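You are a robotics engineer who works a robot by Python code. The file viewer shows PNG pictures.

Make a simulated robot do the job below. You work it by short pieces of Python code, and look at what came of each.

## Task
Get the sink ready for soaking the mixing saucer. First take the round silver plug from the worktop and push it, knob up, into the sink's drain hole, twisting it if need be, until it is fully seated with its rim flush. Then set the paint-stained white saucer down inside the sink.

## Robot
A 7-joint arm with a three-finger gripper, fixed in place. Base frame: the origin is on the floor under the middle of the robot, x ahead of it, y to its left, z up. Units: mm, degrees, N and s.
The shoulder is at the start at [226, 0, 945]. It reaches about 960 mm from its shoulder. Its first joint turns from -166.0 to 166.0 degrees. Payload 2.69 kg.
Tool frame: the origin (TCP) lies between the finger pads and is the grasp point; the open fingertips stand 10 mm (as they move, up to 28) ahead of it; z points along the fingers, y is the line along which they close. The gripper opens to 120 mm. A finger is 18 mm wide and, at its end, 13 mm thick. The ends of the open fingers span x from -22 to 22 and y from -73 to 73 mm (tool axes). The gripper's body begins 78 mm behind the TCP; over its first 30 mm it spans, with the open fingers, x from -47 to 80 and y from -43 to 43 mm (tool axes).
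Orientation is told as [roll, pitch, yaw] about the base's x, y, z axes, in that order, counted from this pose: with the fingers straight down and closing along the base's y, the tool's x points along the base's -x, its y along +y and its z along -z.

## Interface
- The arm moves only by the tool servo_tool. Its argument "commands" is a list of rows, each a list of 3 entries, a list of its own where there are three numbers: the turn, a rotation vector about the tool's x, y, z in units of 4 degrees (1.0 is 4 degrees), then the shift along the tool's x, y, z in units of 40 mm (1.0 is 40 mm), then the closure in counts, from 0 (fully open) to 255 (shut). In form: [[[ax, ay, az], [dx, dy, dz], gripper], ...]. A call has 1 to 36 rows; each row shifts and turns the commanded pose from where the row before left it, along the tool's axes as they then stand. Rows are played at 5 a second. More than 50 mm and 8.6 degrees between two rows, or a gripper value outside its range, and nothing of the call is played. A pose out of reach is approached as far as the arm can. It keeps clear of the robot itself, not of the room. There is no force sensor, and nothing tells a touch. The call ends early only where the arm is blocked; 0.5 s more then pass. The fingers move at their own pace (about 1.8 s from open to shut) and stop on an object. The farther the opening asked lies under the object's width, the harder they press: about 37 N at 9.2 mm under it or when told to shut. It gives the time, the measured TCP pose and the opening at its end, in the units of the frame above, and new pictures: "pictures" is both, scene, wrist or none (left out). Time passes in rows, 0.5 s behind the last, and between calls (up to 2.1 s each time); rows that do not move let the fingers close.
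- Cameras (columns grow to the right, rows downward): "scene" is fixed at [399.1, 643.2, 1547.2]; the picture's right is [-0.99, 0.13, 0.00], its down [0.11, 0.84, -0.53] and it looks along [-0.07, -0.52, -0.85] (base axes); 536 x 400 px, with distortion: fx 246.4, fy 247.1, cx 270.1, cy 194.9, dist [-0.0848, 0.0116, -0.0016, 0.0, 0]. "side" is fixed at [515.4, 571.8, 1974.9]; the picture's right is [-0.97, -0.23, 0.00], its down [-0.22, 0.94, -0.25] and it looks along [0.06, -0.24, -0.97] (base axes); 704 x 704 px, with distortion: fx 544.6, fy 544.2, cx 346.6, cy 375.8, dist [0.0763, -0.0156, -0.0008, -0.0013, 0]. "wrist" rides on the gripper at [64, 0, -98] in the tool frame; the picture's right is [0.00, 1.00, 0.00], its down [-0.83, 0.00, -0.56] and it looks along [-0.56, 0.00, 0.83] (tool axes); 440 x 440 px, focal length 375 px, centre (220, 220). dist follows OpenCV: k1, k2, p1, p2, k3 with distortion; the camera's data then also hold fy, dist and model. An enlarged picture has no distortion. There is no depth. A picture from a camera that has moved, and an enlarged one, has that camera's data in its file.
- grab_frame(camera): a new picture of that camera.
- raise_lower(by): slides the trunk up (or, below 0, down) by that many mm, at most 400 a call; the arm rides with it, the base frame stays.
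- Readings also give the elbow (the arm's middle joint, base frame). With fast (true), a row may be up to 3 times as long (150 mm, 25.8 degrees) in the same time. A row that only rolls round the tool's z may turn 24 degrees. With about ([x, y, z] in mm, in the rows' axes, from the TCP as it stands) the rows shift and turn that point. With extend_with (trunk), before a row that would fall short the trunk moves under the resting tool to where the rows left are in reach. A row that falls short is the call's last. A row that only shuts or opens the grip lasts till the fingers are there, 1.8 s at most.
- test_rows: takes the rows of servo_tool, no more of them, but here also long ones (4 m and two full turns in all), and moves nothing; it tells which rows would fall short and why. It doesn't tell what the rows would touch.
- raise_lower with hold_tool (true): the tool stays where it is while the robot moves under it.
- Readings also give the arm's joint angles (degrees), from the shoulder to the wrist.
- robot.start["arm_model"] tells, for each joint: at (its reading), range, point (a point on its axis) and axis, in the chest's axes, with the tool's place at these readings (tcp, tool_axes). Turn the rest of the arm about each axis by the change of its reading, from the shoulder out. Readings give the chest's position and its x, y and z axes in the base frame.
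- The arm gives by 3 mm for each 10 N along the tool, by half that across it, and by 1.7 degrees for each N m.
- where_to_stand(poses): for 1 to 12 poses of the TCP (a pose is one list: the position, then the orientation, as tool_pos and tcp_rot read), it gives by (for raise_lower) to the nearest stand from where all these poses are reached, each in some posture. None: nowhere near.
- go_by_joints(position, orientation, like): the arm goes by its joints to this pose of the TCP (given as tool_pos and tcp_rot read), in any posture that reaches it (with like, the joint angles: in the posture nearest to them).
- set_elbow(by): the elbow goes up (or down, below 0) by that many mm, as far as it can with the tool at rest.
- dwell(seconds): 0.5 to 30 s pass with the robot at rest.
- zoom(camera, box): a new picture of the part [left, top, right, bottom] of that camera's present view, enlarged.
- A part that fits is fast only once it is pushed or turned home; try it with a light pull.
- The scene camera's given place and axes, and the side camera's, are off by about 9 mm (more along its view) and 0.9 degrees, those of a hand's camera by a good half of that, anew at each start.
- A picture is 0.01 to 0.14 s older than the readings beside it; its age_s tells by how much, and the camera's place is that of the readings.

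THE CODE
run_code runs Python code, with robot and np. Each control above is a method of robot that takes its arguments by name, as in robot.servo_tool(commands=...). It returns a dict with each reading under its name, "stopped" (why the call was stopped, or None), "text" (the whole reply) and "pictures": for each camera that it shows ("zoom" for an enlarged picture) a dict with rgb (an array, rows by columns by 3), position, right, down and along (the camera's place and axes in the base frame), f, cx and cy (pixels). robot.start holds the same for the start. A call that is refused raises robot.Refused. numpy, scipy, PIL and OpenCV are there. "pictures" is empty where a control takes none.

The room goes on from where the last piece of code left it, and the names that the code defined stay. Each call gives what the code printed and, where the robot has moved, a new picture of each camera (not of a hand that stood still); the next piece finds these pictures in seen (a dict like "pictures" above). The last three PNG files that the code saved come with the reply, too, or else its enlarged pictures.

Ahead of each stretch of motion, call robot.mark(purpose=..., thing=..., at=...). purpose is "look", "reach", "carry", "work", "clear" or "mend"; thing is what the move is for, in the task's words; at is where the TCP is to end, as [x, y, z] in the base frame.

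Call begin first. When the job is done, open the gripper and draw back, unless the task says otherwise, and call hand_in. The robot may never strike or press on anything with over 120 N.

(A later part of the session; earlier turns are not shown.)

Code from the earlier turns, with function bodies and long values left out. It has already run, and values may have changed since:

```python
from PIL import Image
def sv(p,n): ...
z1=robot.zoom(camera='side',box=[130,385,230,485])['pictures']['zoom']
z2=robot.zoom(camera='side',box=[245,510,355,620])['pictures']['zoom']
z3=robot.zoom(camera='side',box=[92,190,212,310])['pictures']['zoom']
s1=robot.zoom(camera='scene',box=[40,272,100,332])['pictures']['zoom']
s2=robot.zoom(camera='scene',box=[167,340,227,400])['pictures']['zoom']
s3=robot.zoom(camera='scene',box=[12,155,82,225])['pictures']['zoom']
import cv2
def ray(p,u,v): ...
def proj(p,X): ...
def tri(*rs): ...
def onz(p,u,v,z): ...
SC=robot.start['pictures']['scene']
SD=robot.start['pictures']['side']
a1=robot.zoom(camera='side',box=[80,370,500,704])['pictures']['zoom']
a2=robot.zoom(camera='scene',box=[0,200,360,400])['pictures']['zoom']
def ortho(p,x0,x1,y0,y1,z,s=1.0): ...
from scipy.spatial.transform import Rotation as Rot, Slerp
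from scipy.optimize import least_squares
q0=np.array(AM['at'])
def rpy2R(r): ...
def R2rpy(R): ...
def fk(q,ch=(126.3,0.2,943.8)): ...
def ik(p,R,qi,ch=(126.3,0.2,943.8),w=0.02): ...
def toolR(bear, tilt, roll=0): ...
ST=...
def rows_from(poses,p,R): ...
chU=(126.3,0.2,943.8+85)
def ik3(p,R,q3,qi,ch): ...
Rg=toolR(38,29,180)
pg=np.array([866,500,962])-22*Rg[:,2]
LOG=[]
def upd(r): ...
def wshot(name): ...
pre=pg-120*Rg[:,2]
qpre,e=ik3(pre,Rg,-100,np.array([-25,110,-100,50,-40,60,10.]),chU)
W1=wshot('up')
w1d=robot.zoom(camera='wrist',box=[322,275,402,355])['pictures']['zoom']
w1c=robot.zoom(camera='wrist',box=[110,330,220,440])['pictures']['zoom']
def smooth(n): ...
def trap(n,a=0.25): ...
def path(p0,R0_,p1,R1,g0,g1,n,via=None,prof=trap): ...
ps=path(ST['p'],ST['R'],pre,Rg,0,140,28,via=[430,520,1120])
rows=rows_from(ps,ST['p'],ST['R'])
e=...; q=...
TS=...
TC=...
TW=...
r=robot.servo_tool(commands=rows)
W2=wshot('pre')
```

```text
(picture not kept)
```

```python
w2p=robot.zoom(camera='wrist',box=[170,20,290,140])['pictures']['zoom']; sv(w2p,'z1.png')
TW2=[robot.zoom(camera='wrist',box=[x,y,x+160,y+160])['pictures']['zoom'] for x,y in ((130,0),(280,0),(130,140),(160,270))]
w2f=robot.zoom(camera='wrist',box=[50,100,390,440])['pictures']['zoom']; sv(w2f,'z2.png')
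sf=robot.zoom(camera='scene',box=[10,205,110,305])['pictures']['zoom']; sv(sf,'z3.png')
def patch(p,c,z,half=30,s=2):
    o=ortho(p,c[0]-half,c[0]+half,c[1]-half,c[1]+half,z,s)
    g=cv2.cvtColor(o,cv2.COLOR_RGB2GRAY).astype('f4')
    return cv2.GaussianBlur(g,(0,0),1.2)-cv2.GaussianBlur(g,(0,0),6),(o.sum(-1)>0).mean()
def match(pa,pb,c,z=920,half=20,search=35,s=2):
    A,va=patch(pa,c,z,half,s)
    if va<1: return None
    B,vb=patch(pb,c,z,half+search,s)
    if vb<0.3: return None
    A=np.clip(A,-6,6);B=np.clip(B,-6,6)
    m=cv2.matchTemplate(B,A,cv2.TM_CCOEFF_NORMED)
    _,mx,_,(i,j)=cv2.minMaxLoc(m)
    if not(0<i<m.shape[1]-1 and 0<j<m.shape[0]-1): return None
    di=.5*(m[j,i-1]-m[j,i+1])/(m[j,i-1]-2*m[j,i]+m[j,i+1]);dj=.5*(m[j-1,i]-m[j+1,i])/(m[j-1,i]-2*m[j,i]+m[j+1,i])
    m2=m.copy();m2[max(0,j-8):j+9,max(0,i-8):i+9]=0
    d=np.array([(i+di)/s-search,-((j+dj)/s-search)])
    return mx,m2.max(),d
def allmatch(LA,LB,step=30):
    out=[]
    for pa in LA:
        h,w=pa['rgb'].shape[:2]
        cs=np.array([onz(pa,u,v,920) for u in (0,w) for v in (0,h)])
        for x in np.arange(max(cs[:,0].min(),80),min(cs[:,0].max(),1250),step):
          for y in np.arange(max(cs[:,1].min(),-130),min(cs[:,1].max(),850),step):
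            for pb in LB:
                u=proj(pb,[x,y,920]);hb,wb=pb['rgb'].shape[:2]
                if not(0<u[0]<wb and 0<u[1]<hb): continue
                m=match(pa,pb,(x,y))
                if m and m[0]>0.4 and m[0]>1.7*m[1]:
                    out.append((pa,proj(pa,[x,y,920]),pb,proj(pb,[x+m[2][0],y+m[2][1],920]),(x,y),m))
    return out
M_w2s=allmatch(TW2,TS,20);M_cs=allmatch(TC,TS,45);M_w1s=allmatch(TW,TS,30)
for nm,M in (('w2-side',M_w2s),('scene-side',M_cs),('w1-side',M_w1s)):
    print(nm,len(M))
    for m in M[::max(1,len(M)//8)]: print(np.array(m[4]),round(m[5][0],2),m[5][2])
```

```text
w2-side 34
[852.19 535.25] 0.7 [-13.78 -13.4 ]
[892.19 515.25] 0.71 [-12.18 -17.97]
[941.79 406.05] 0.93 [-15.64 -13.11]
[961.79 406.05] 0.92 [-15.93 -13.23]
[766.07 447.77] 0.72 [-13.95 -12.28]
[786.07 467.77] 0.64 [-13.88 -12.5 ]
[806.07 447.77] 0.91 [-14.16 -12.53]
[826.07 447.77] 0.91 [-14.34 -12.64]
[756.18 362.57] 0.81 [-14.52 -12.04]
scene-side 87
[794.92 411.91] 0.41 [-16.91 -10.49]
[929.92 411.91] 0.94 [-16.32 -11.5 ]
[1019.92  366.91] 0.95 [-16.6  -12.65]
[616.49 338.26] 0.68 [-19.34 -10.84]
[796.49 293.26] 0.84 [-17.68 -12.67]
[796.62 230.  ] 0.92 [-18.17 -14.15]
[976.62 -40.  ] 0.9 [-18.51 -20.26]
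[386.56 478.06] 0.83 [-22.15  -5.91]
[170.  682.7] 0.76 [-24.81   1.03]
w1-side 38
[594.99 294.24] 0.42 [-5.34 -5.84]
[654.99 234.24] 0.75 [-5.79 -6.44]
[714.99 204.24] 0.89 [-5.66 -7.12]
[421.85 439.14] 0.88 [-4.78 -4.13]
[451.85 439.14] 0.86 [-4.58 -4.45]
[264.92 575.38] 0.81 [-3.75 -2.77]
[324.92 575.38] 0.92 [-3.58 -3.37]
[504.52 387.93] 0.85 [-4.97 -4.89]
[594.52 327.93] 0.72 [-4.98 -5.85]
[714.52 357.93] 0.77 [-3.99 -6.92]
at 8 s; pictures: z1.png, z2.png, z3.png
```

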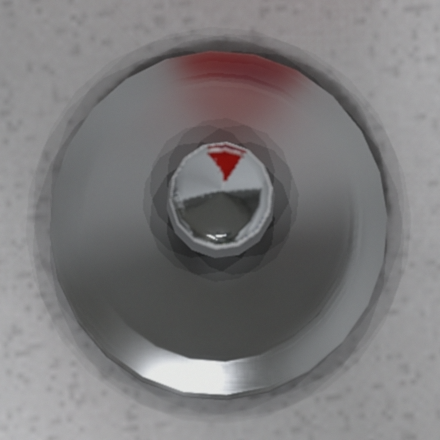

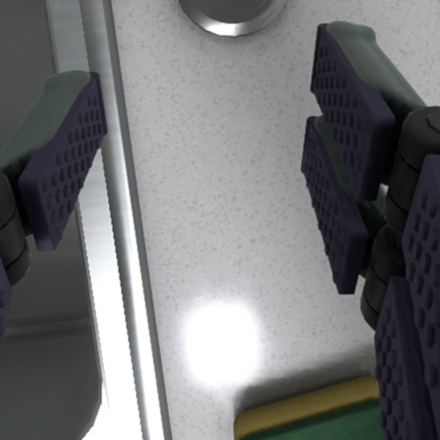

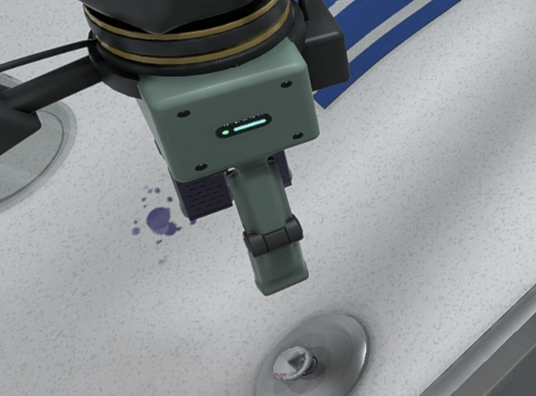

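```python
def camid(p):
    if np.allclose(p['position'],SD['position']): return 'side'
    if np.allclose(p['position'],SC['position']): return 'scene'
    return 'wrist'
CAL={'side':np.zeros(6),'scene':np.zeros(6),'wrist':np.zeros(6)}
def cor(p,cal=None):
    c=(cal or CAL)[camid(p)]
    A=np.array([p['right'],p['down'],p['along']],float).T
    U,_,Vt=np.linalg.svd(A);A=U@Vt
    B=A@Rot.from_rotvec(np.radians(c[3:])).as_matrix()
    q=dict(p);q['position']=np.array(p['position'])+A@c[:3];q['right'],q['down'],q['along']=B.T
    return q
MM=[m for m in M_w2s+M_cs+M_w1s if m[5][0]>0.75]
# free 3D points seen in several pictures
FP=[[(z2,353,364),(s2,268,227),(w1d,218,210)],[(z1,310,333),(s1,241,185),(w2p,221,194)]]
def solve(MM,FP,extra=None):
    groups={}
    for pa,ua,pb,ub,_,_ in MM: groups.setdefault((id(pa),id(pb)),[pa,pb,[],[]]);groups[(id(pa),id(pb))][2].append(ua);groups[(id(pa),id(pb))][3].append(ub)
    def onzv(p,U,z):
        U=np.array(U);d=np.outer((U[:,0]-p['cx'])/p['f'],p['right'])+np.outer((U[:,1]-p['cy'])/p['f'],p['down'])+p['along']
        return p['position']+d*((z-p['position'][2])/d[:,2])[:,None]
    def f(x):
        cal={'side':x[:6],'scene':x[6:12],'wrist':x[12:18]};res=[]
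        for pa,pb,ua,ub in groups.values():
            res+=list(((onzv(cor(pa,cal),ua,x[18])-onzv(cor(pb,cal),ub,x[18]))[:,:2]/1.0).ravel())
        for obs in FP:
            rs=[ray(cor(p,cal),u,v) for p,u,v in obs];X,_=tri(*rs)
            for o,d in rs: res+=list(np.cross(X-o,d)/0.6)
        res+=list(x[:6]/[6,6,9,.6,.6,.6])+list(x[6:12]/[6,6,9,.6,.6,.6])+list(x[12:18]/[3,3,4,.35,.35,.35])
        if extra: res+=list(extra(cal))
        return np.array(res)
    r=least_squares(f,np.r_[np.zeros(18),920],loss='soft_l1')
    C=np.linalg.inv(r.jac.T@r.jac)
    print('rms',np.sqrt(np.mean(r.fun**2)),'\nside',r.x[:6],'\nscene',r.x[6:12],'\nwrist',r.x[12:18],np.sqrt(np.diag(C))[12:18],'\nz',r.x[18],np.sqrt(C[18,18]))
    CAL.update(side=r.x[:6],scene=r.x[6:12],wrist=r.x[12:18]);return r.x[18]
ZC=solve(MM,FP)
def T(*obs): return tri(*[ray(cor(p),u,v) for p,u,v in obs])
for o in FP: print(T(*o))
print('disc',T((z1,331,345),(s1,275,197),(w2p,219,223)))
print('saucer',T((z3,353,352),(s3,280,202)),T((z3,364,367),(s3,299,210)))
print('spout',T((a1,312,453),(a2,205,383)))
```

```text
rms 1.109880063479595 
side [-2.69 -2.42 -1.93 -0.4  -0.62 -0.35] 
scene [  5.    -1.81 -13.37   0.19   0.55  -0.14] 
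wrist [ 1.32  1.14  4.25 -0.13  0.12  0.04] [2.04 2.34 4.3  0.08 0.15 0.2 ] 
z 915.892024594575 4.570681430357425
(array([599.74, 701.9 , 748.5 ]), array([0.33, 0.36, 0.08]))
(array([882.45, 503.52, 938.2 ]), array([0.37, 0.01, 0.37]))
disc (array([883.79, 504.35, 915.63]), array([0.77, 0.89, 0.21]))
saucer (array([1044.92,  150.38,  932.31]), array([1.54, 1.54])) (array([1044.42,  149.5 ,  920.69]), array([0.46, 0.46]))
spout (array([ 611.3 ,  709.52, 1115.02]), array([2.15, 2.15]))
at 8 s; pictures: none, as the robot has not moved
```

```python
def resid(M,z): return np.array([(onz(cor(m[0]),*m[1],z)-onz(cor(m[2]),*m[3],z))[:2] for m in M])
e=resid(MM,ZC);n=np.linalg.norm(e,axis=1)
print([(camid(m[0]),np.round(m[4]),round(x,1)) for m,x in zip(MM,n) if x>0.7])
MM=[m for m,x in zip(MM,n) if x<2]
ZC=solve(MM,FP)
e=resid(MM,ZC);print(np.abs(e).mean(0),np.abs(e).max(0))
p1=robot.zoom(camera='side',box=[153,409,203,459])['pictures']['zoom']; sv(p1,'z1.png')
p2=robot.zoom(camera='scene',box=[50,284,90,320])['pictures']['zoom']; sv(p2,'z2.png')
p3=robot.zoom(camera='wrist',box=[205,50,255,100])['pictures']['zoom']; sv(p3,'z3.png')
for s in (p1,p2,p3): print(s['f'],s['rgb'].shape)
```

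```text
[('scene', array([706., 293.]), np.float64(14.1)), ('scene', array([932., -40.]), np.float64(0.8)), ('scene', array([977., -40.]), np.float64(1.0)), ('scene', array([1022.,    5.]), np.float64(1.1)), ('scene', array([1022.,  140.]), np.float64(4.2)), ('scene', array([1022.,  140.]), np.float64(4.2)), ('scene', array([1022.,  275.]), np.float64(0.8)), ('scene', array([1067.,   95.]), np.float64(7.6)), ('scene', array([1067.,  140.]), np.float64(4.0)), ('scene', array([1067.,  140.]), np.float64(3.7))]
rms 0.2206641594796648 
side [-2.34 -0.97 -3.69 -0.31 -0.64 -0.36] 
scene [  6.92  -1.03 -13.68   0.25   0.43  -0.09] 
wrist [ 1.66  0.71  3.63 -0.14  0.08  0.04] [2.07 2.24 4.14 0.08 0.15 0.2 ] 
z 915.8382817514324 4.337663114265521
[0.08 0.1 ] [0.58 0.4 ]
7702.2 (704, 704, 3)
2257.3 (396, 536, 3)
3298.8 (440, 440, 3)
at 8 s; pictures: z1.png, z2.png, z3.png
```

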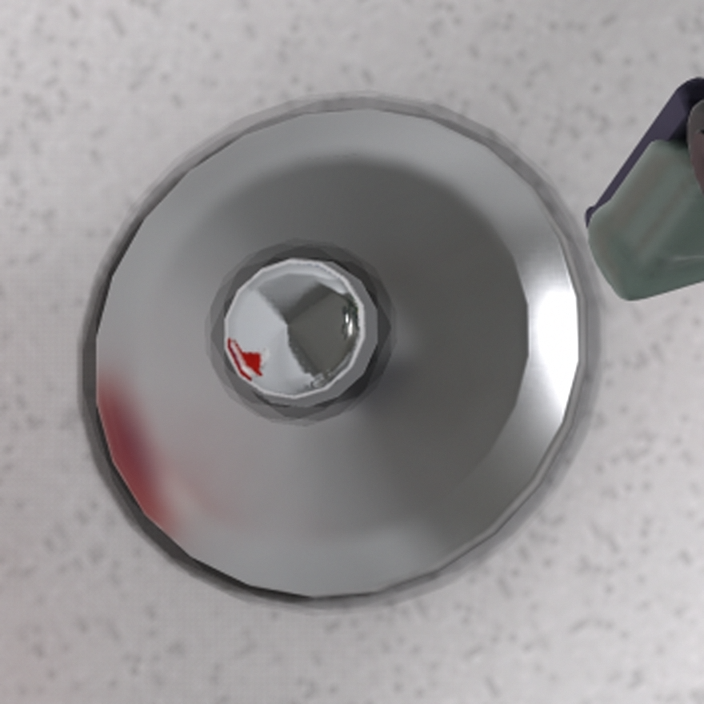

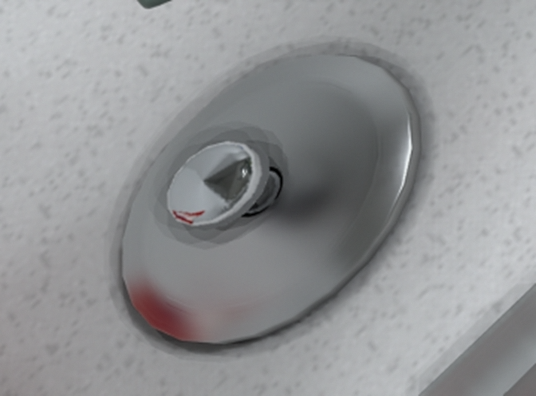

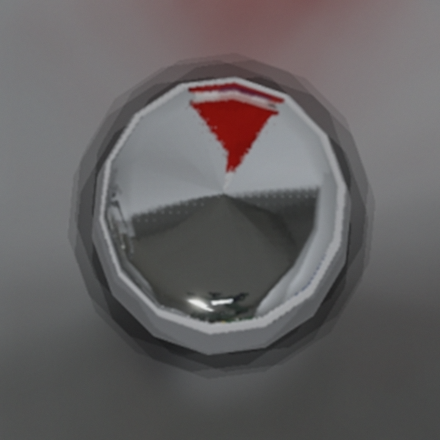

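```python
def fitc(obs,x0):
    def f(x):
        res=[]
        for p,pts in obs:
            c=cor(p)
            for u,v in pts: res.append(np.linalg.norm(onz(c,u,v,x[2])[:2]-x[:2])-x[3])
        return res
    r=least_squares(f,x0);return r.x,round(float(np.sqrt(np.mean(r.fun**2))),2)
print('apex',T((p1,286,322),(p2,204,181),(p3,226,193)))
print('knobrim',fitc([(p1,[(224,330),(297,259),(366,326),(292,398)]),(p2,[(166,197),(225,142),(261,165),(200,225),(245,205)]),(p3,[(93,220),(228,78),(347,205),(215,332)])],[882,503,938,10]))
print('disc',fitc([(p1,[(96,380),(360,110),(578,310),(310,597),(160,190),(520,505)]),(p2,[(122,265),(320,55),(412,130),(200,343),(200,115),(350,265)]),(w2p,[(50,220),(220,52),(387,215),(222,395)])],[882,503,918,33]))
print('inner',fitc([(p1,[(528,315),(370,155),(480,465)]),(p2,[(379,150),(320,82)]),(w2p,[(220,360),(356,230)])],[882,503,918,27]))
# stem foot: ring seen in the scene picture
for z in (918,920,922,924,926,928): print(z,[round(float(np.linalg.norm(onz(cor(p2),u,v,z)[:2]-[882.5,503.5])),1) for u,v in ((282,180),(268,205),(246,215),(272,168))])
# fingertips in the tool frame
def tf(p,P,R):
    c=cor(p);q=dict(c);q['position']=R.T@(c['position']-P)
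    for k in('right','down','along'): q[k]=R.T@c[k]
    return q
def ony(p,u,v,y):
    o,d=ray(p,u,v);return o+d*(y-o[1])/d[1]
wt=tf(w2f,ST['p'],ST['R']);print(wt['position'],wt['along'])
for nm,u,v,y in (('thumb tip up',99,72,-27.3),('thumb tip low',107,130,-27.3),('thumb base low',52,250,-27.3),('f1 tip up',318,25,27.3),('f1 tip low',311,90,27.3),('f2 tip up',307,117,27.3),('f2 tip low',301,168,27.3),('f2 base low',340,293,27.3)):
    print(nm,ony(wt,u,v,y))
f1=robot.zoom(camera='wrist',box=[55,140,155,240])['pictures']['zoom']; sv(f1,'z1.png')
f2=robot.zoom(camera='wrist',box=[250,105,390,245])['pictures']['zoom']; sv(f2,'z2.png')
f3=robot.zoom(camera='side',box=[150,340,260,450])['pictures']['zoom']; sv(f3,'z3.png')
```

```text
apex (array([883.34, 503.45, 941.43]), array([0.2 , 0.09, 0.11]))
knobrim (array([883.13, 503.76, 937.97,   9.93]), 0.52)
disc (array([883.17, 503.83, 919.48,  33.64]), 0.54)
inner (array([883.63, 504.1 , 921.09,  27.38]), 0.16)
918 [3.1, 2.9, 7.4, 7.1]
920 [3.3, 3.1, 6.6, 6.1]
922 [4.1, 4.0, 6.0, 5.5]
924 [5.3, 5.2, 5.8, 5.2]
926 [6.6, 6.6, 6.1, 5.5]
928 [8.1, 8.0, 6.8, 6.1]
[ 61.1    1.75 -96.95] [-0.56  0.    0.83]
thumb tip up [ 12.28 -27.3   12.4 ]
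thumb tip low [ -3.82 -27.3   11.92]
thumb base low [  0.13 -27.3  -35.63]
f1 tip up [19.71 27.3  25.2 ]
f1 tip low [ 1.7  27.3  24.36]
f2 tip up [-7.44 27.3  25.46]
f2 tip low [-25.47  27.3   25.48]
f2 base low [-19.41  27.3  -28.48]
at 8 s; pictures: z1.png, z2.png, z3.png
```

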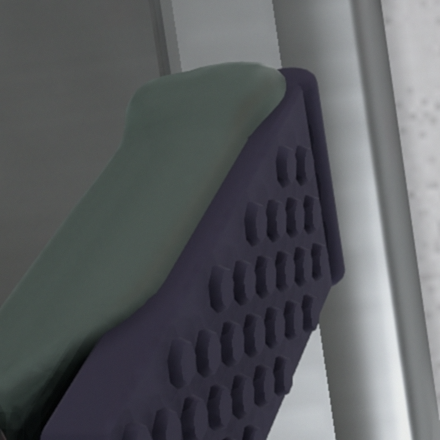

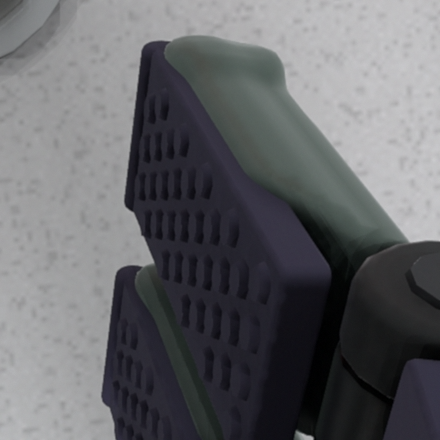

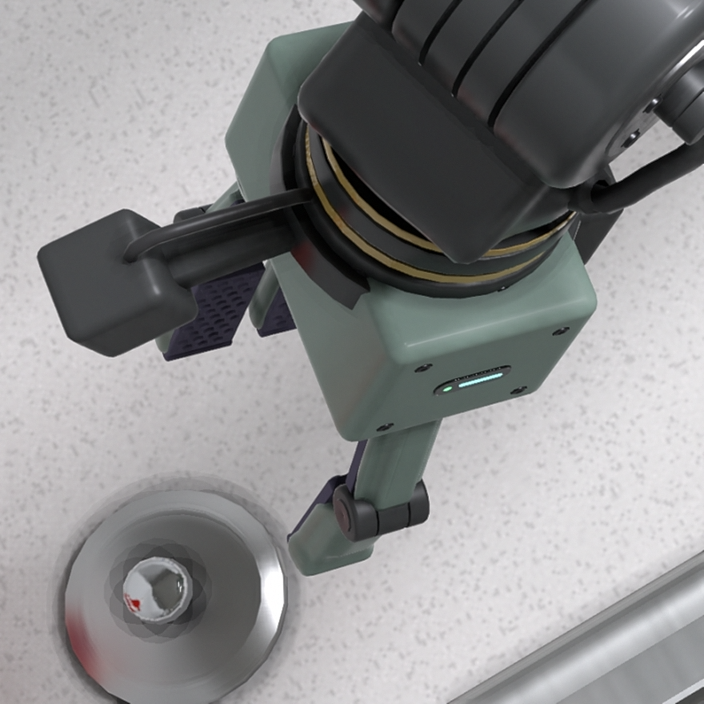

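```python
P2,R2=ST['p'].copy(),ST['R'].copy()
tips={'thumb up':([(f1,308,70),(f3,289,538)],(9,-27.3)),'thumb low':([(f1,343,280)],(-9,-27.3)),'f1 up':([(f2,146,43),(f3,166,358),(sf,190,219)],(22,27.3)),'f1 low':([(f2,126,207),(f3,231,345)],(4,27.3)),'f2 up':([(f2,119,269),(f3,260,337)],(-4,27.3)),'f2 low':([(f2,101,402)],(-22,27.3))}
for k,(o,xy) in tips.items():
    if len(o)>1:
        X,e=T(*o);print(k,R2.T@(X-P2),e)
def extra(cal,pr=False):
    rs=[]
    for k,(o,xy) in tips.items():
        for p,u,v in o:
            a,d=ray(cor(p,cal),u,v);rs.append((R2.T@(a-P2),R2.T@d,xy,0.4 if camid(p)=='wrist' else 0.8))
    def g(y): return np.concatenate([np.cross(np.array([xy[0]-np.sign(xy[0])*0*y[1],xy[1]+np.sign(xy[1])*y[1],y[0]])-a,d)/s for a,d,xy,s in rs]+[[y[1]/1.0]])
    r0=g([0,0]);J=np.stack([g([1,0])-r0,g([0,1])-r0],1);y=np.linalg.lstsq(J,-r0,rcond=None)[0]
    if pr: print('tip z, extra half gap',y,np.abs(g(y)).max())
    return g(y)
FP[1]=[(p1,286,322),(p2,204,181),(p3,226,193)]
ZC=solve(MM,FP,extra);extra(CAL,True)
print(tf(w2f,P2,R2)['position'])
for o in FP: print(T(*o))
```

```text
thumb up [  9.09 -29.33  18.3 ] [0.43 0.43]
f1 up [22.28 26.43 17.32] [0.61 0.55 0.26]
f1 low [ 5.38 25.49 15.81] [0.02 0.02]
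f2 up [-3.13 26.01 17.39] [0.19 0.19]
rms 0.24536807297666963 
side [-3.69 -0.06 -3.46 -0.27 -0.58 -0.2 ] 
scene [  5.84   0.39 -13.55   0.28   0.52   0.05] 
wrist [ 3.57  0.46  4.46 -0.12 -0.05  0.17] [0.28 1.9  2.69 0.07 0.07 0.09] 
z 914.4522278402649 3.4989325446591093
tip z, extra half gap [19.22  0.36] 0.9013290327601453
[ 60.85   3.66 -96.12]
(array([601.35, 702.04, 746.38]), array([0.32, 0.36, 0.07]))
(array([884.63, 502.52, 939.91]), array([0.16, 0.08, 0.09]))
at 8 s; pictures: none, as the robot has not moved
```

```python
_,P1,R1,_,Z1w=LOG[0]
wt1=tf(W1,P1,R1)
for u,v in ((423,140),(406,194),(399,217),(385,261)): print(ony(wt1,u,v,60.3))
print(ony(wt1,6,182,-60.3),ony(wt1,22,229,-60.3))
# finger links in the scene picture
wt2=tf(W2,P2,R2)
print('knuckle centres', T((W2,399,198),(f3,190,213))[0]@R2-P2@R2, T((W2,21,245),(f3,344,512))[0]@R2-P2@R2)
o,d=ray(wt2,399,197);print(o+d*(22-o[0])/d[0]);o,d=ray(wt2,21,244);print(o+d*(11-o[0])/d[0])
print('body corners',[R2.T@(T((f3,*a),(sf,*b))[0]-P2) for a,b in (((385,428),(201,166)),((519,391),(298,135)),((423,368),(183,114)),((561,331),(286,84)),((415,525),(298,233)))])
```

```text
[22.26 60.3   3.52]
[ 5.19 60.3   3.32]
[-2.97 60.3   3.09]
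[-20.79  60.3    2.96]
[  7.82 -60.3    5.66] [ -9.27 -60.3    5.25]
knuckle centres [ 9.57 54.7  -7.19] [ 10.16 -39.83 -30.79]
[ 22.    40.49 -29.54]
[ 11.   -39.74 -30.88]
body corners [array([ 17.  , -42.07, -99.09]), array([-16.98, -42.15, -98.81]), array([  16.94,  -41.74, -134.2 ]), array([ -17.02,  -41.88, -134.42]), array([ -6.77, -47.75, -32.44])]
at 8 s; pictures: none, as the robot has not moved
```

```python
Rg=toolR(37.4,31,180)
K=np.array([884.5,502.7,934.5])
pg=K-Rg@np.array([-3.5,0,16.7])
near=pg-28*Rg[:,2]
def go(ps,**kw):
    rows=rows_from(ps,ST.get('cp',ST['p']),ST.get('cR',ST['R']))
    r=robot.servo_tool(commands=rows,**kw);ST['cp'],ST['cR'],ST['g']=np.array(ps[-1][0],float),ps[-1][1],ps[-1][2];upd(r)
    print('cmd',ST['cp'],'err',ST['p']-ST['cp'],Rot.from_matrix(ST['R']@ST['cR'].T).as_rotvec(degrees=True))
    return r
def test(ps): print(robot.test_rows(commands=rows_from(ps,ST['cp'],ST['cR']))['text'])
ST['cp'],ST['cR'],ST['g']=pre.copy(),toolR(38,29,180),140
ps=path(ST['cp'],ST['cR'],near,Rg,140,178,8)
test(ps+[(pg,Rg,178),(pg+[0,0,20],Rg,178)])
print(pg,near)
```

```text
every row is in reach
[880.05 499.3  950.62] [868.59 490.54 974.62]
at 8 s; pictures: scene, wrist, side
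```

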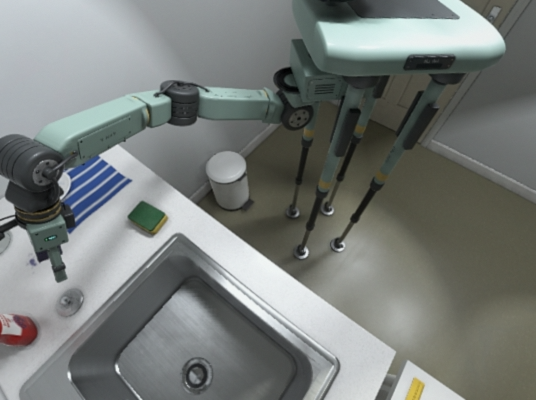

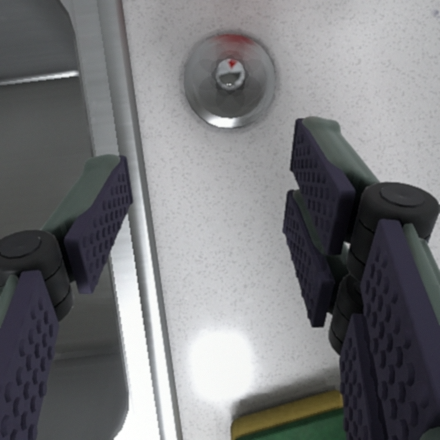

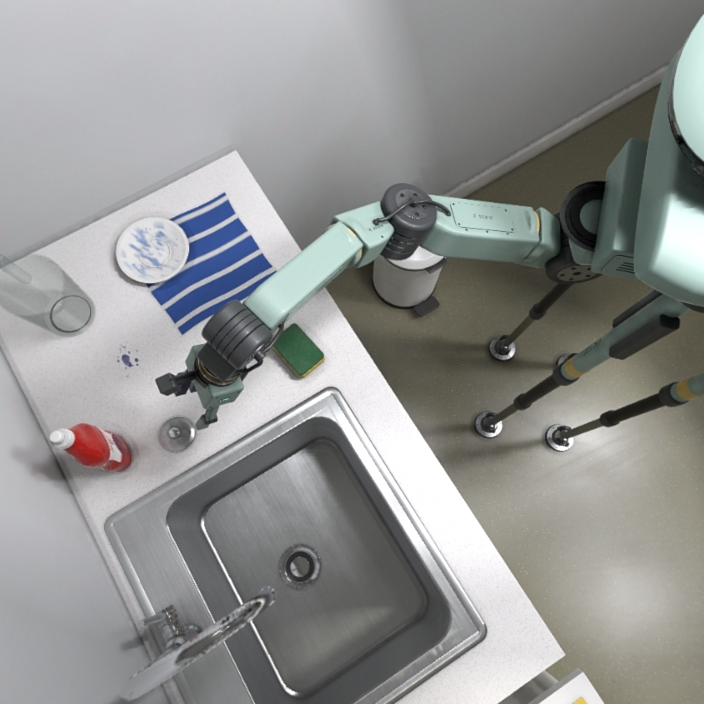

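```python
r=go(ps)
W3=wshot('near');P3,R3=ST['p'].copy(),ST['R'].copy()
u=proj(cor(W3),[884.63,502.52,939.9]);print(u)
w3p=robot.zoom(camera='wrist',box=[int(u[0])-90,int(u[1])-70,int(u[0])+90,int(u[1])+110])['pictures']['zoom']; sv(w3p,'z1.png')
print(proj(cor(w3p),[884.63,502.52,939.9]))
TW3=[robot.zoom(camera='wrist',box=[x,y,x+220,y+220])['pictures']['zoom'] for x,y in ((220,0),(0,0))]
s3p=robot.zoom(camera='scene',box=[30,260,100,325])['pictures']['zoom']; sv(s3p,'z2.png')
d3p=robot.zoom(camera='side',box=[120,380,230,490])['pictures']['zoom']; sv(d3p,'z3.png')
```

```text
clock: 9.7 | tool_pos: [868.0, 492.3, 976.8] | tcp_rot: [-0.1, 31.0, -142.4] | grip_width: 36.6 | joint angles: [-18.0, 100.4, -82.7, 38.2, -99.3, 73.4, 19.7] | elbow: [553.4, 146.8, 1100.1] | joints allow a turn about the tool's z of: [150.0, -190.0] | trunk travel left (down, up): [-607.0, 7.0] | chest position: [125.8, 0.7, 1029.6] | chest axes: [[1.0, 0.0, 0.0001], [0.0, 1.0, 0.0], [-0.0001, 0.0, 1.0]] | stopped: None
cmd [868.59 490.54 974.62] err [-0.59  1.76  2.18] [0.07 0.05 0.25]
[215.42 161.7 ]
[221.  172.8]
at 10 s; pictures: scene, wrist, side, z1.png, z2.png, z3.png
```

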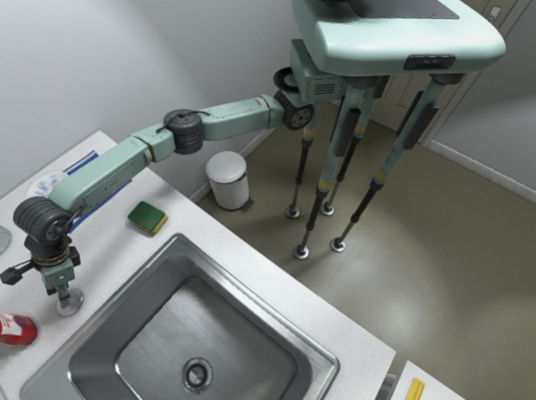

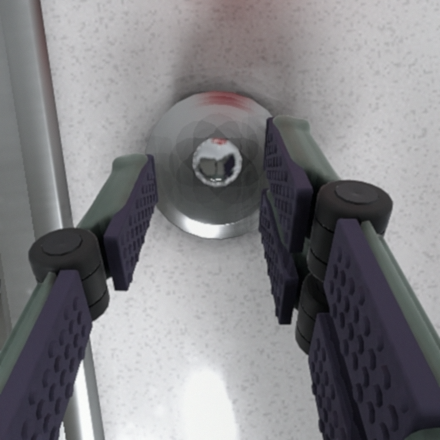

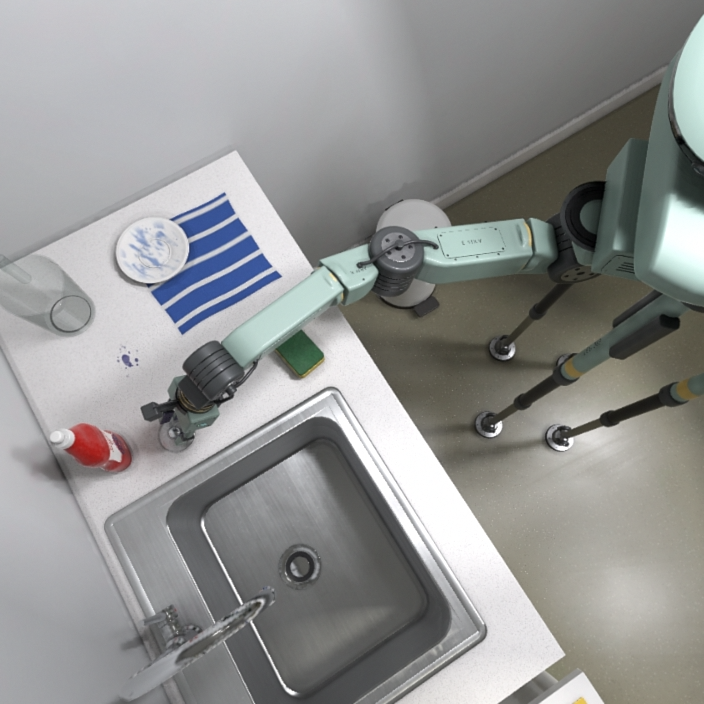

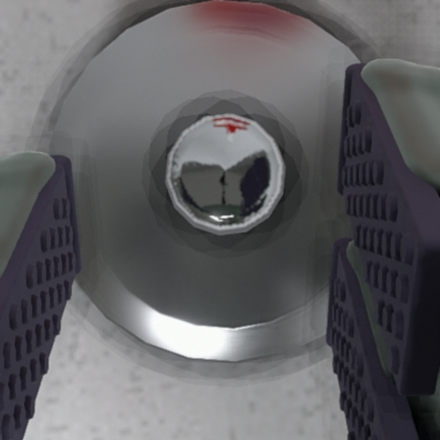

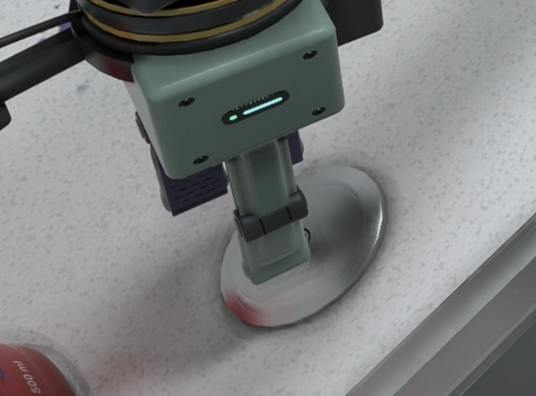

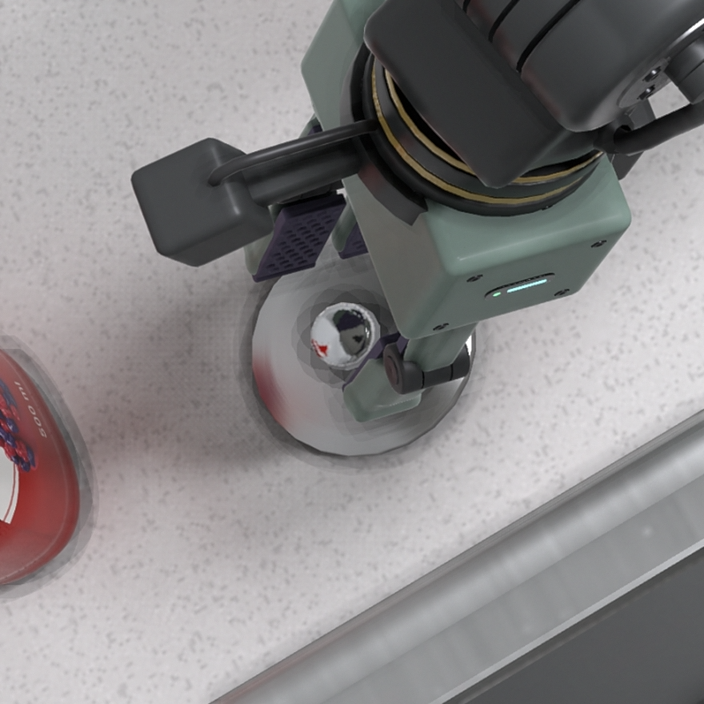

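```python
scr2=[R2.T@(T((f3,*a),(sf,*b))[0]-P2) for a,b in (((385,428),(201,166)),((519,391),(298,135)),((423,368),(183,114)),((561,331),(286,84)))]
scr3=[R3.T@(T((d3p,*a),(s3p,*b))[0]-P3) for a,b in (((440,327),(201,160)),((562,293),(319,111)),((475,278),(186,102)),((598,244),(310,55)))]
print(np.array(scr2),np.array(scr3))
wt3=tf(w3p,P3,R3)
for u,v,y in ((353,66,18.7),(339,192,18.7),(337,241,18.7),(328,340,18.7),(68,157,-18.7),(80,270,-18.7)): print(ony(wt3,u,v,y))
print('tips',[R3.T@(T(*o)[0]-P3) for o in ([(w3p,353,66),(d3p,254,281),(s3p,173,215)],[(w3p,339,192),(d3p,314,267)],[(w3p,68,157),(d3p,344,388)])])
ap=T((w3p,224,168),(p1,286,322),(p2,204,181),(p3,226,193));print('apex',ap,R3.T@(ap[0]-P3))
print('knobrim',fitc([(w3p,[(165,173),(226,113),(285,173),(224,233)]),(p2,[(166,197),(225,142),(261,165),(200,225),(245,205)])],[882,503,938,10]))
M3=[m for m in allmatch(TW3,TS,15) if m[5][0]>0.7];e=resid(M3,ZC);print(len(M3),np.median(e,0),np.array([m[4] for m in M3])[::4],e[::4])
```

```text
[[  17.    -42.07  -99.09]
 [ -16.98  -42.15  -98.81]
 [  16.94  -41.74 -134.2 ]
 [ -17.02  -41.88 -134.42]] [[  16.95  -42.72  -98.12]
 [ -16.88  -43.2   -98.93]
 [  16.97  -42.89 -134.86]
 [ -16.95  -42.79 -134.24]]
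[24.64 18.7  14.48]
[ 5.46 18.7  18.8 ]
[-1.27 18.7  16.99]
[-19.56  18.7   18.71]
[  9.49 -18.7   21.2 ]
[ -8.74 -18.7   21.32]
tips [array([21.69, 19.4 , 22.85]), array([ 2.55, 19.25, 25.45]), array([  7.51, -19.35,  24.88])]
apex (array([885.14, 502.54, 939.13]), array([0.48, 0.26, 0.13, 0.4 ])) [-2.4   2.42 42.49]
knobrim (array([885.41, 502.4 , 935.16,  10.24]), 0.5)
3 [ 1.03 -0.37] [[955.05 468.2 ]] [[ 1.08 -0.37]]
at 10 s; pictures: none, as the robot has not moved
```

```python
K=np.array([885.2,502.5,934.2])
print(R3.T@(K-P3))
pg=K-R3@np.array([-3.3,0,16.7])
off=ST['cp']-P3   # commanded minus measured
tgt=pg+off
ps=path(ST['cp'],ST['cR'],tgt,ST['cR'],178,186,5)
r=go(ps)
print('knob in tool',ST['R'].T@(K-ST['p']))
W4=wshot('at');P4,R4=ST['p'].copy(),ST['R'].copy()
w4p=robot.zoom(camera='wrist',box=[110,95,320,305])['pictures']['zoom']; sv(w4p,'z1.png')
print(proj(cor(w4p),[885.2,502.5,939.2]))
s4p=robot.zoom(camera='scene',box=[35,270,100,325])['pictures']['zoom']; sv(s4p,'z2.png')
d4p=robot.zoom(camera='side',box=[130,390,220,480])['pictures']['zoom']; sv(d4p,'z3.png')
```

```text
[-4.93  2.49 46.73]
clock: 11.1 | tool_pos: [878.5, 498.0, 952.4] | tcp_rot: [0.1, 31.0, -142.6] | grip_width: 33.5 | joint angles: [-21.0, 98.5, -83.5, 32.5, -99.9, 71.0, 17.2] | elbow: [544.5, 160.8, 1092.5] | joints allow a turn about the tool's z of: [150.0, -190.0] | trunk travel left (down, up): [-607.0, 7.0] | chest position: [125.7, 0.6, 1029.6] | chest axes: [[1.0, 0.0, 0.0003], [0.0, 1.0, 0.0002], [-0.0003, -0.0002, 1.0]] | stopped: None
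cmd [881.24 497.19 948.03] err [-2.74  0.81  4.37] [-0.07 -0.05 -0.05]
knob in tool [-2.47  0.46 19.75]
[212.33 197.96]
at 11 s; pictures: scene, wrist, side, z1.png, z2.png, z3.png
```

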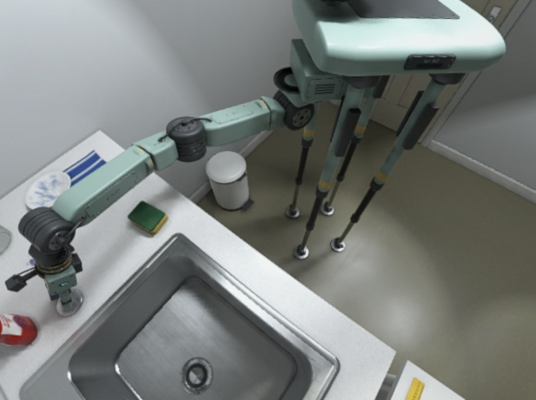

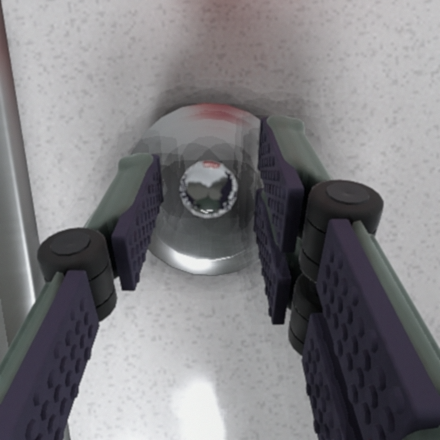

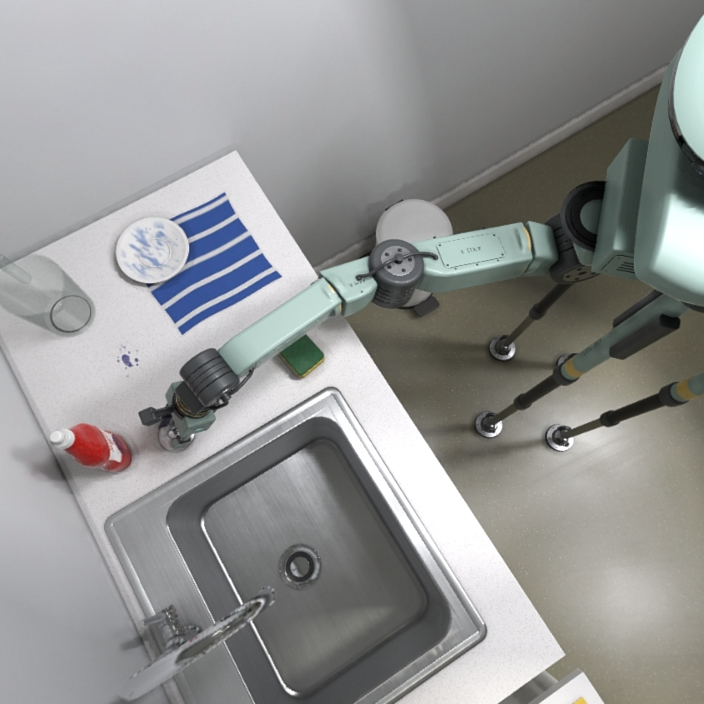

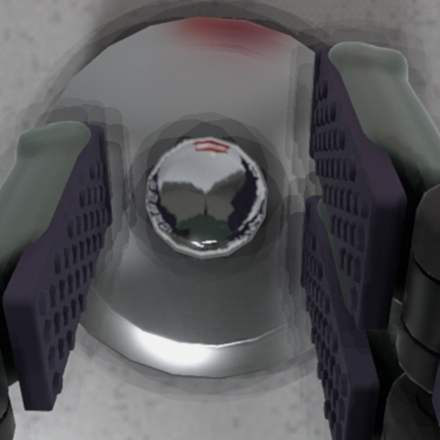

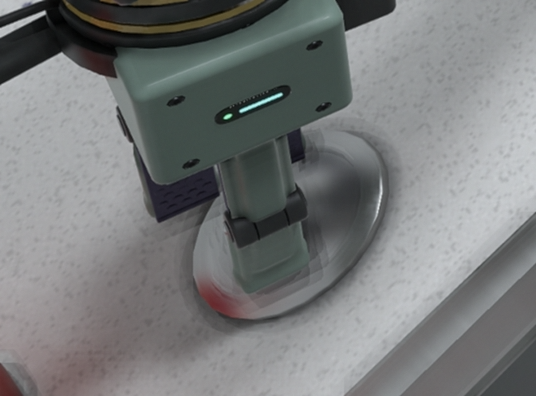

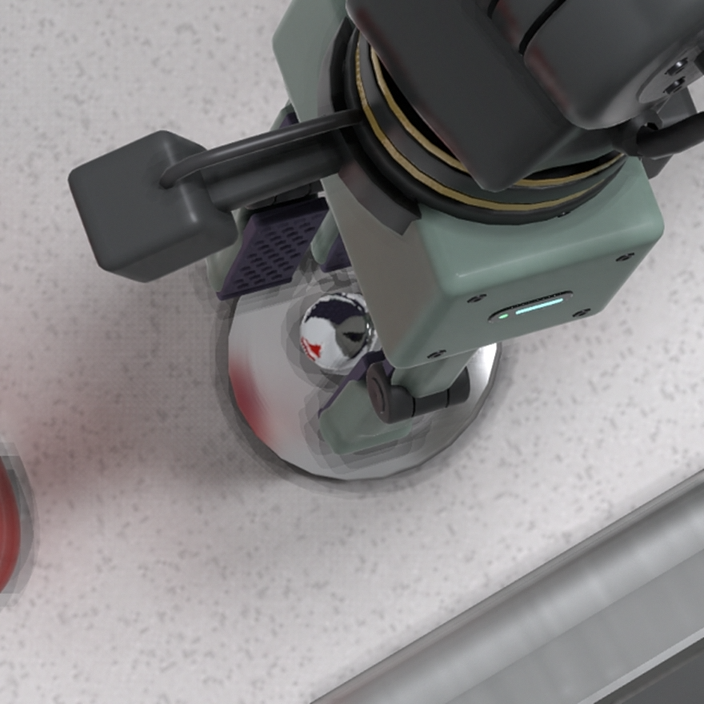

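```python
scr4=[R4.T@(T((d4p,*a),(s4p,*b))[0]-P4) for a,b in (((436,354),(191,164)),((582,313),(323,107)),((477,298),(176,101)),((625,257),(314,45)))]
print(np.array(scr4))
wt4=tf(w4p,P4,R4)
for u,v,y in ((320,50,17.1),(308,155,17.1),(307,198,17.1),(302,283,17.1),(102,126,-17.1),(112,222,-17.1)): print(ony(wt4,u,v,y))
for o in ([(w4p,320,50),(d4p,219,299),(s4p,158,222)],[(w4p,320,50),(s4p,158,222)],[(w4p,308,155),(d4p,291,282)],[(w4p,102,126),(d4p,322,412)],[(w4p,302,283),(s4p,304,158)]):
    X,e=T(*o);print(X,R4.T@(X-P4),e)
print('disc now',fitc([(d4p,[(228,360),(360,479),(497,365),(265,448),(455,445)]),(s4p,[(193,270),(240,319),(384,190),(340,132),(345,265)]),(w4p,[(205,18),(205,374),(80,80),(90,318)])],[882,503,918,33]))
print('disc before',fitc([(p1,[(96,380),(360,110),(578,310),(310,597),(160,190),(520,505)]),(p2,[(122,265),(320,55),(412,130),(200,343),(200,115),(350,265)]),(w2p,[(50,220),(220,52),(387,215),(222,395)])],[882,503,918,33]))
print('apex',T((w4p,207,193),(p2,204,181),(p1,286,322)))
g=robot.zoom(camera='wrist',box=[225,175,305,255])['pictures']['zoom']; sv(g,'z1.png')
g2=robot.zoom(camera='scene',box=[56,284,88,312])['pictures']['zoom']; sv(g2,'z2.png')
```

```text
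[[  17.    -41.9   -96.49]
 [ -16.8   -42.36  -97.31]
 [  16.9   -42.03 -132.91]
 [ -16.86  -42.2  -133.22]]
[21.77 17.1  22.98]
[ 0.23 17.1  30.71]
[-6.98 17.1  28.08]
[-25.28  17.1   27.57]
[ 10.05 -17.1   21.14]
[ -8.13 -17.1   21.71]
[913.01 502.78 944.78] [22.06 17.12 22.18] [0.12 0.15 0.06]
[912.89 502.83 944.85] [22.04 17.01 22.08] [0.04 0.04]
[900.2  494.24 937.02] [ 4.9  16.13 20.91] [0.17 0.17]
[883.27 523.34 937.05] [  8.54 -17.28  23.01] [0.65 0.65]
[883.01 480.69 922.6 ] [-21.3   16.45  22.  ] [0.02 0.02]
disc now (array([885.53, 503.16, 916.64,  33.75]), 0.79)
disc before (array([884.39, 502.91, 918.04,  33.68]), 0.54)
apex (array([885.02, 502.83, 939.51]), array([0.87, 0.36, 0.51]))
at 11 s; pictures: z1.png, z2.png
```

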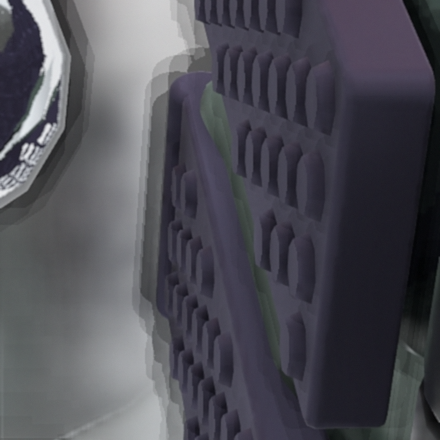

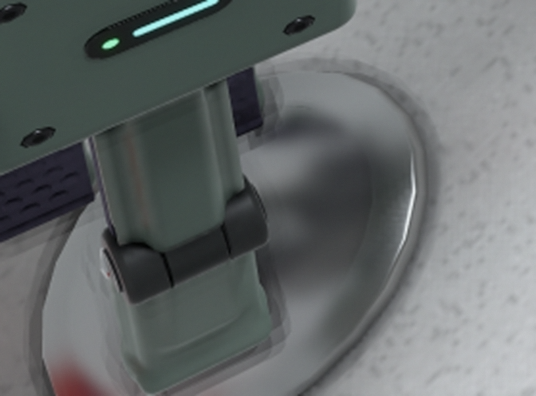

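```python
tgt=ST['cp']+np.array([0.3,0.4,-1.3])
r=go([(tgt,ST['cR'],195),(tgt,ST['cR'],255),(tgt,ST['cR'],255)])
W5=wshot('grip');P5,R5=ST['p'].copy(),ST['R'].copy()
w5p=robot.zoom(camera='wrist',box=[110,95,320,305])['pictures']['zoom']; sv(w5p,'z1.png')
s5p=robot.zoom(camera='scene',box=[35,270,100,325])['pictures']['zoom']; sv(s5p,'z2.png')
d5p=robot.zoom(camera='side',box=[130,390,220,480])['pictures']['zoom']; sv(d5p,'z3.png')
```

```text
clock: 12.1 | tool_pos: [879.6, 499.1, 952.8] | tcp_rot: [0.0, 31.3, -142.7] | grip_width: 19.8 | joint angles: [-20.9, 98.4, -83.5, 32.5, -99.9, 70.6, 17.1] | elbow: [546.6, 159.0, 1090.9] | joints allow a turn about the tool's z of: [150.0, -190.0] | trunk travel left (down, up): [-607.0, 7.0] | chest position: [125.6, 0.5, 1029.6] | chest axes: [[1.0, 0.0, 0.0004], [0.0, 1.0, 0.0002], [-0.0004, -0.0002, 1.0]] | stopped: None
cmd [881.54 497.59 946.73] err [-1.94  1.51  6.07] [ 0.18 -0.24 -0.1 ]
at 12 s; pictures: scene, wrist, side, z1.png, z2.png, z3.png
```

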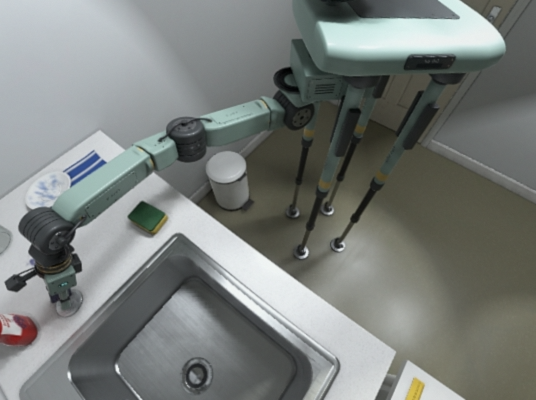

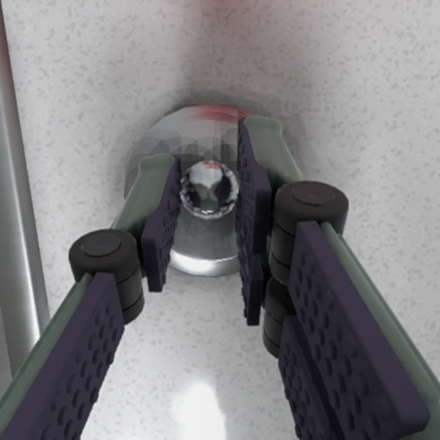

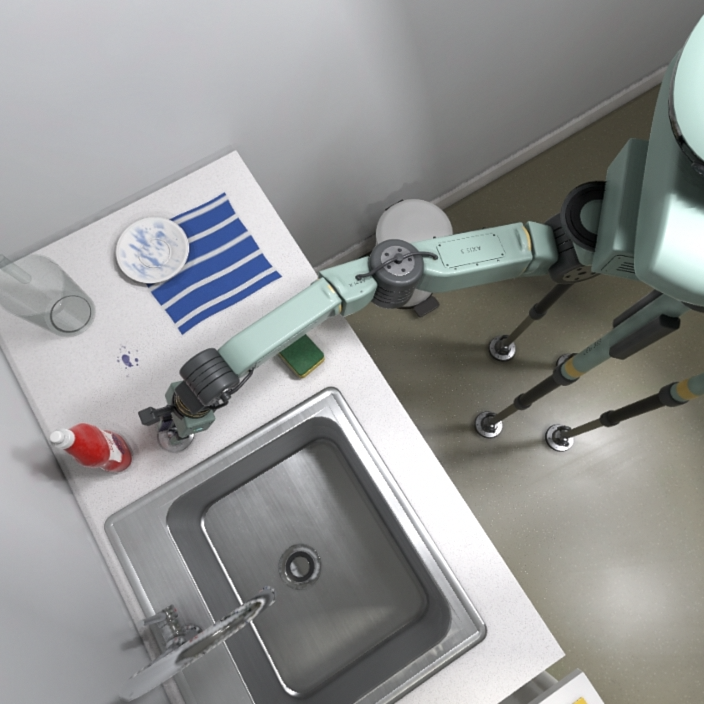

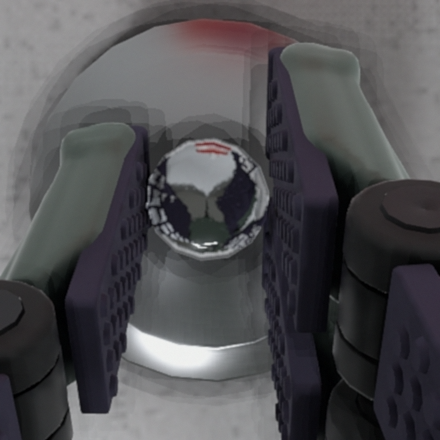

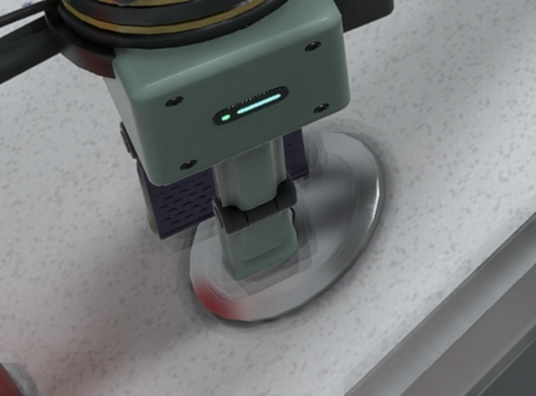

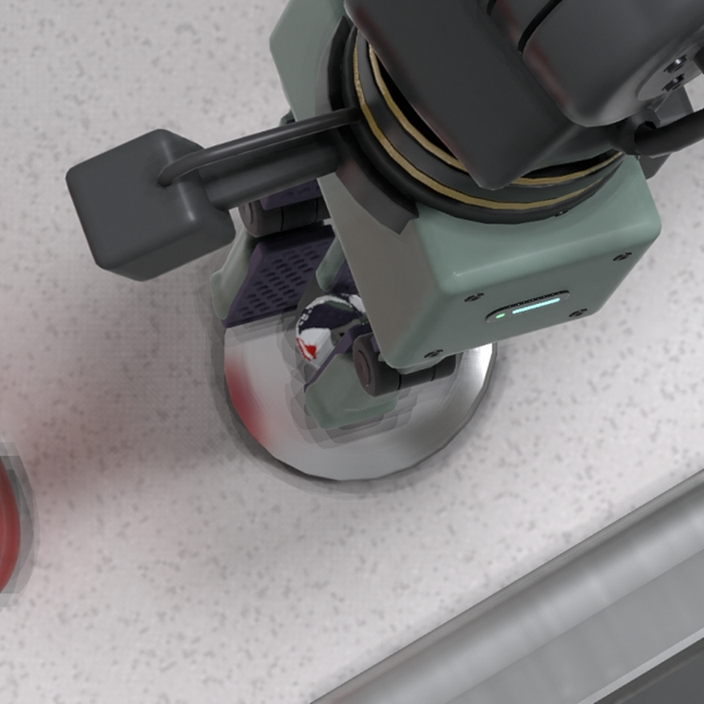

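```python
dz=robot.zoom(camera='side',box=[272,538,328,594])['pictures']['zoom']; sv(dz,'z1.png')
ds=robot.zoom(camera='scene',box=[174,354,222,396])['pictures']['zoom']; sv(ds,'z2.png')
o1=ortho(cor(a1),250,1000,300,1050,ZC+3,1.2)
for x in range(300,1000,100):
    cv2.line(o1,(int((x-250)*1.2),0),(int((x-250)*1.2),900),(255,255,0),1);cv2.putText(o1,str(x),(int((x-250)*1.2)+2,12),0,0.4,(255,0,0))
for y in range(300,1050,100):
    cv2.line(o1,(0,int((1050-y)*1.2)),(900,int((1050-y)*1.2)),(255,255,0),1);cv2.putText(o1,str(y),(2,int((1050-y)*1.2)-2),0,0.4,(255,0,0))
Image.fromarray(o1).save('z3.png')
print('flange',fitc([(z2,[(217,365),(489,365),(353,222),(353,508)]),(s2,[(170,260),(366,200),(280,110),(248,350)]),(w1d,[(92,225),(342,180),(300,130)])],[601,702,748,45]))
print('black outer',fitc([(z2,[(260,365),(446,365),(355,267),(352,461)]),(s2,[(203,245),(334,205),(278,146),(255,309)]),(w1d,[(131,218),(301,190),(205,264)])],[601,702,748,30]))
print('centre disc',fitc([(z2,[(291,365),(414,365),(354,300),(352,430)]),(s2,[(224,238),(313,210),(275,173),(260,281)]),(w1d,[(160,218),(275,197),(210,250),(220,171)])],[601,702,748,20]))
```

```text
flange (array([601.39, 701.85, 745.29,  45.44]), 0.33)
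black outer (array([601.42, 701.76, 745.03,  30.81]), 0.16)
centre disc (array([601.21, 701.89, 746.81,  20.71]), 0.29)
at 12 s; pictures: z1.png, z2.png, z3.png
```

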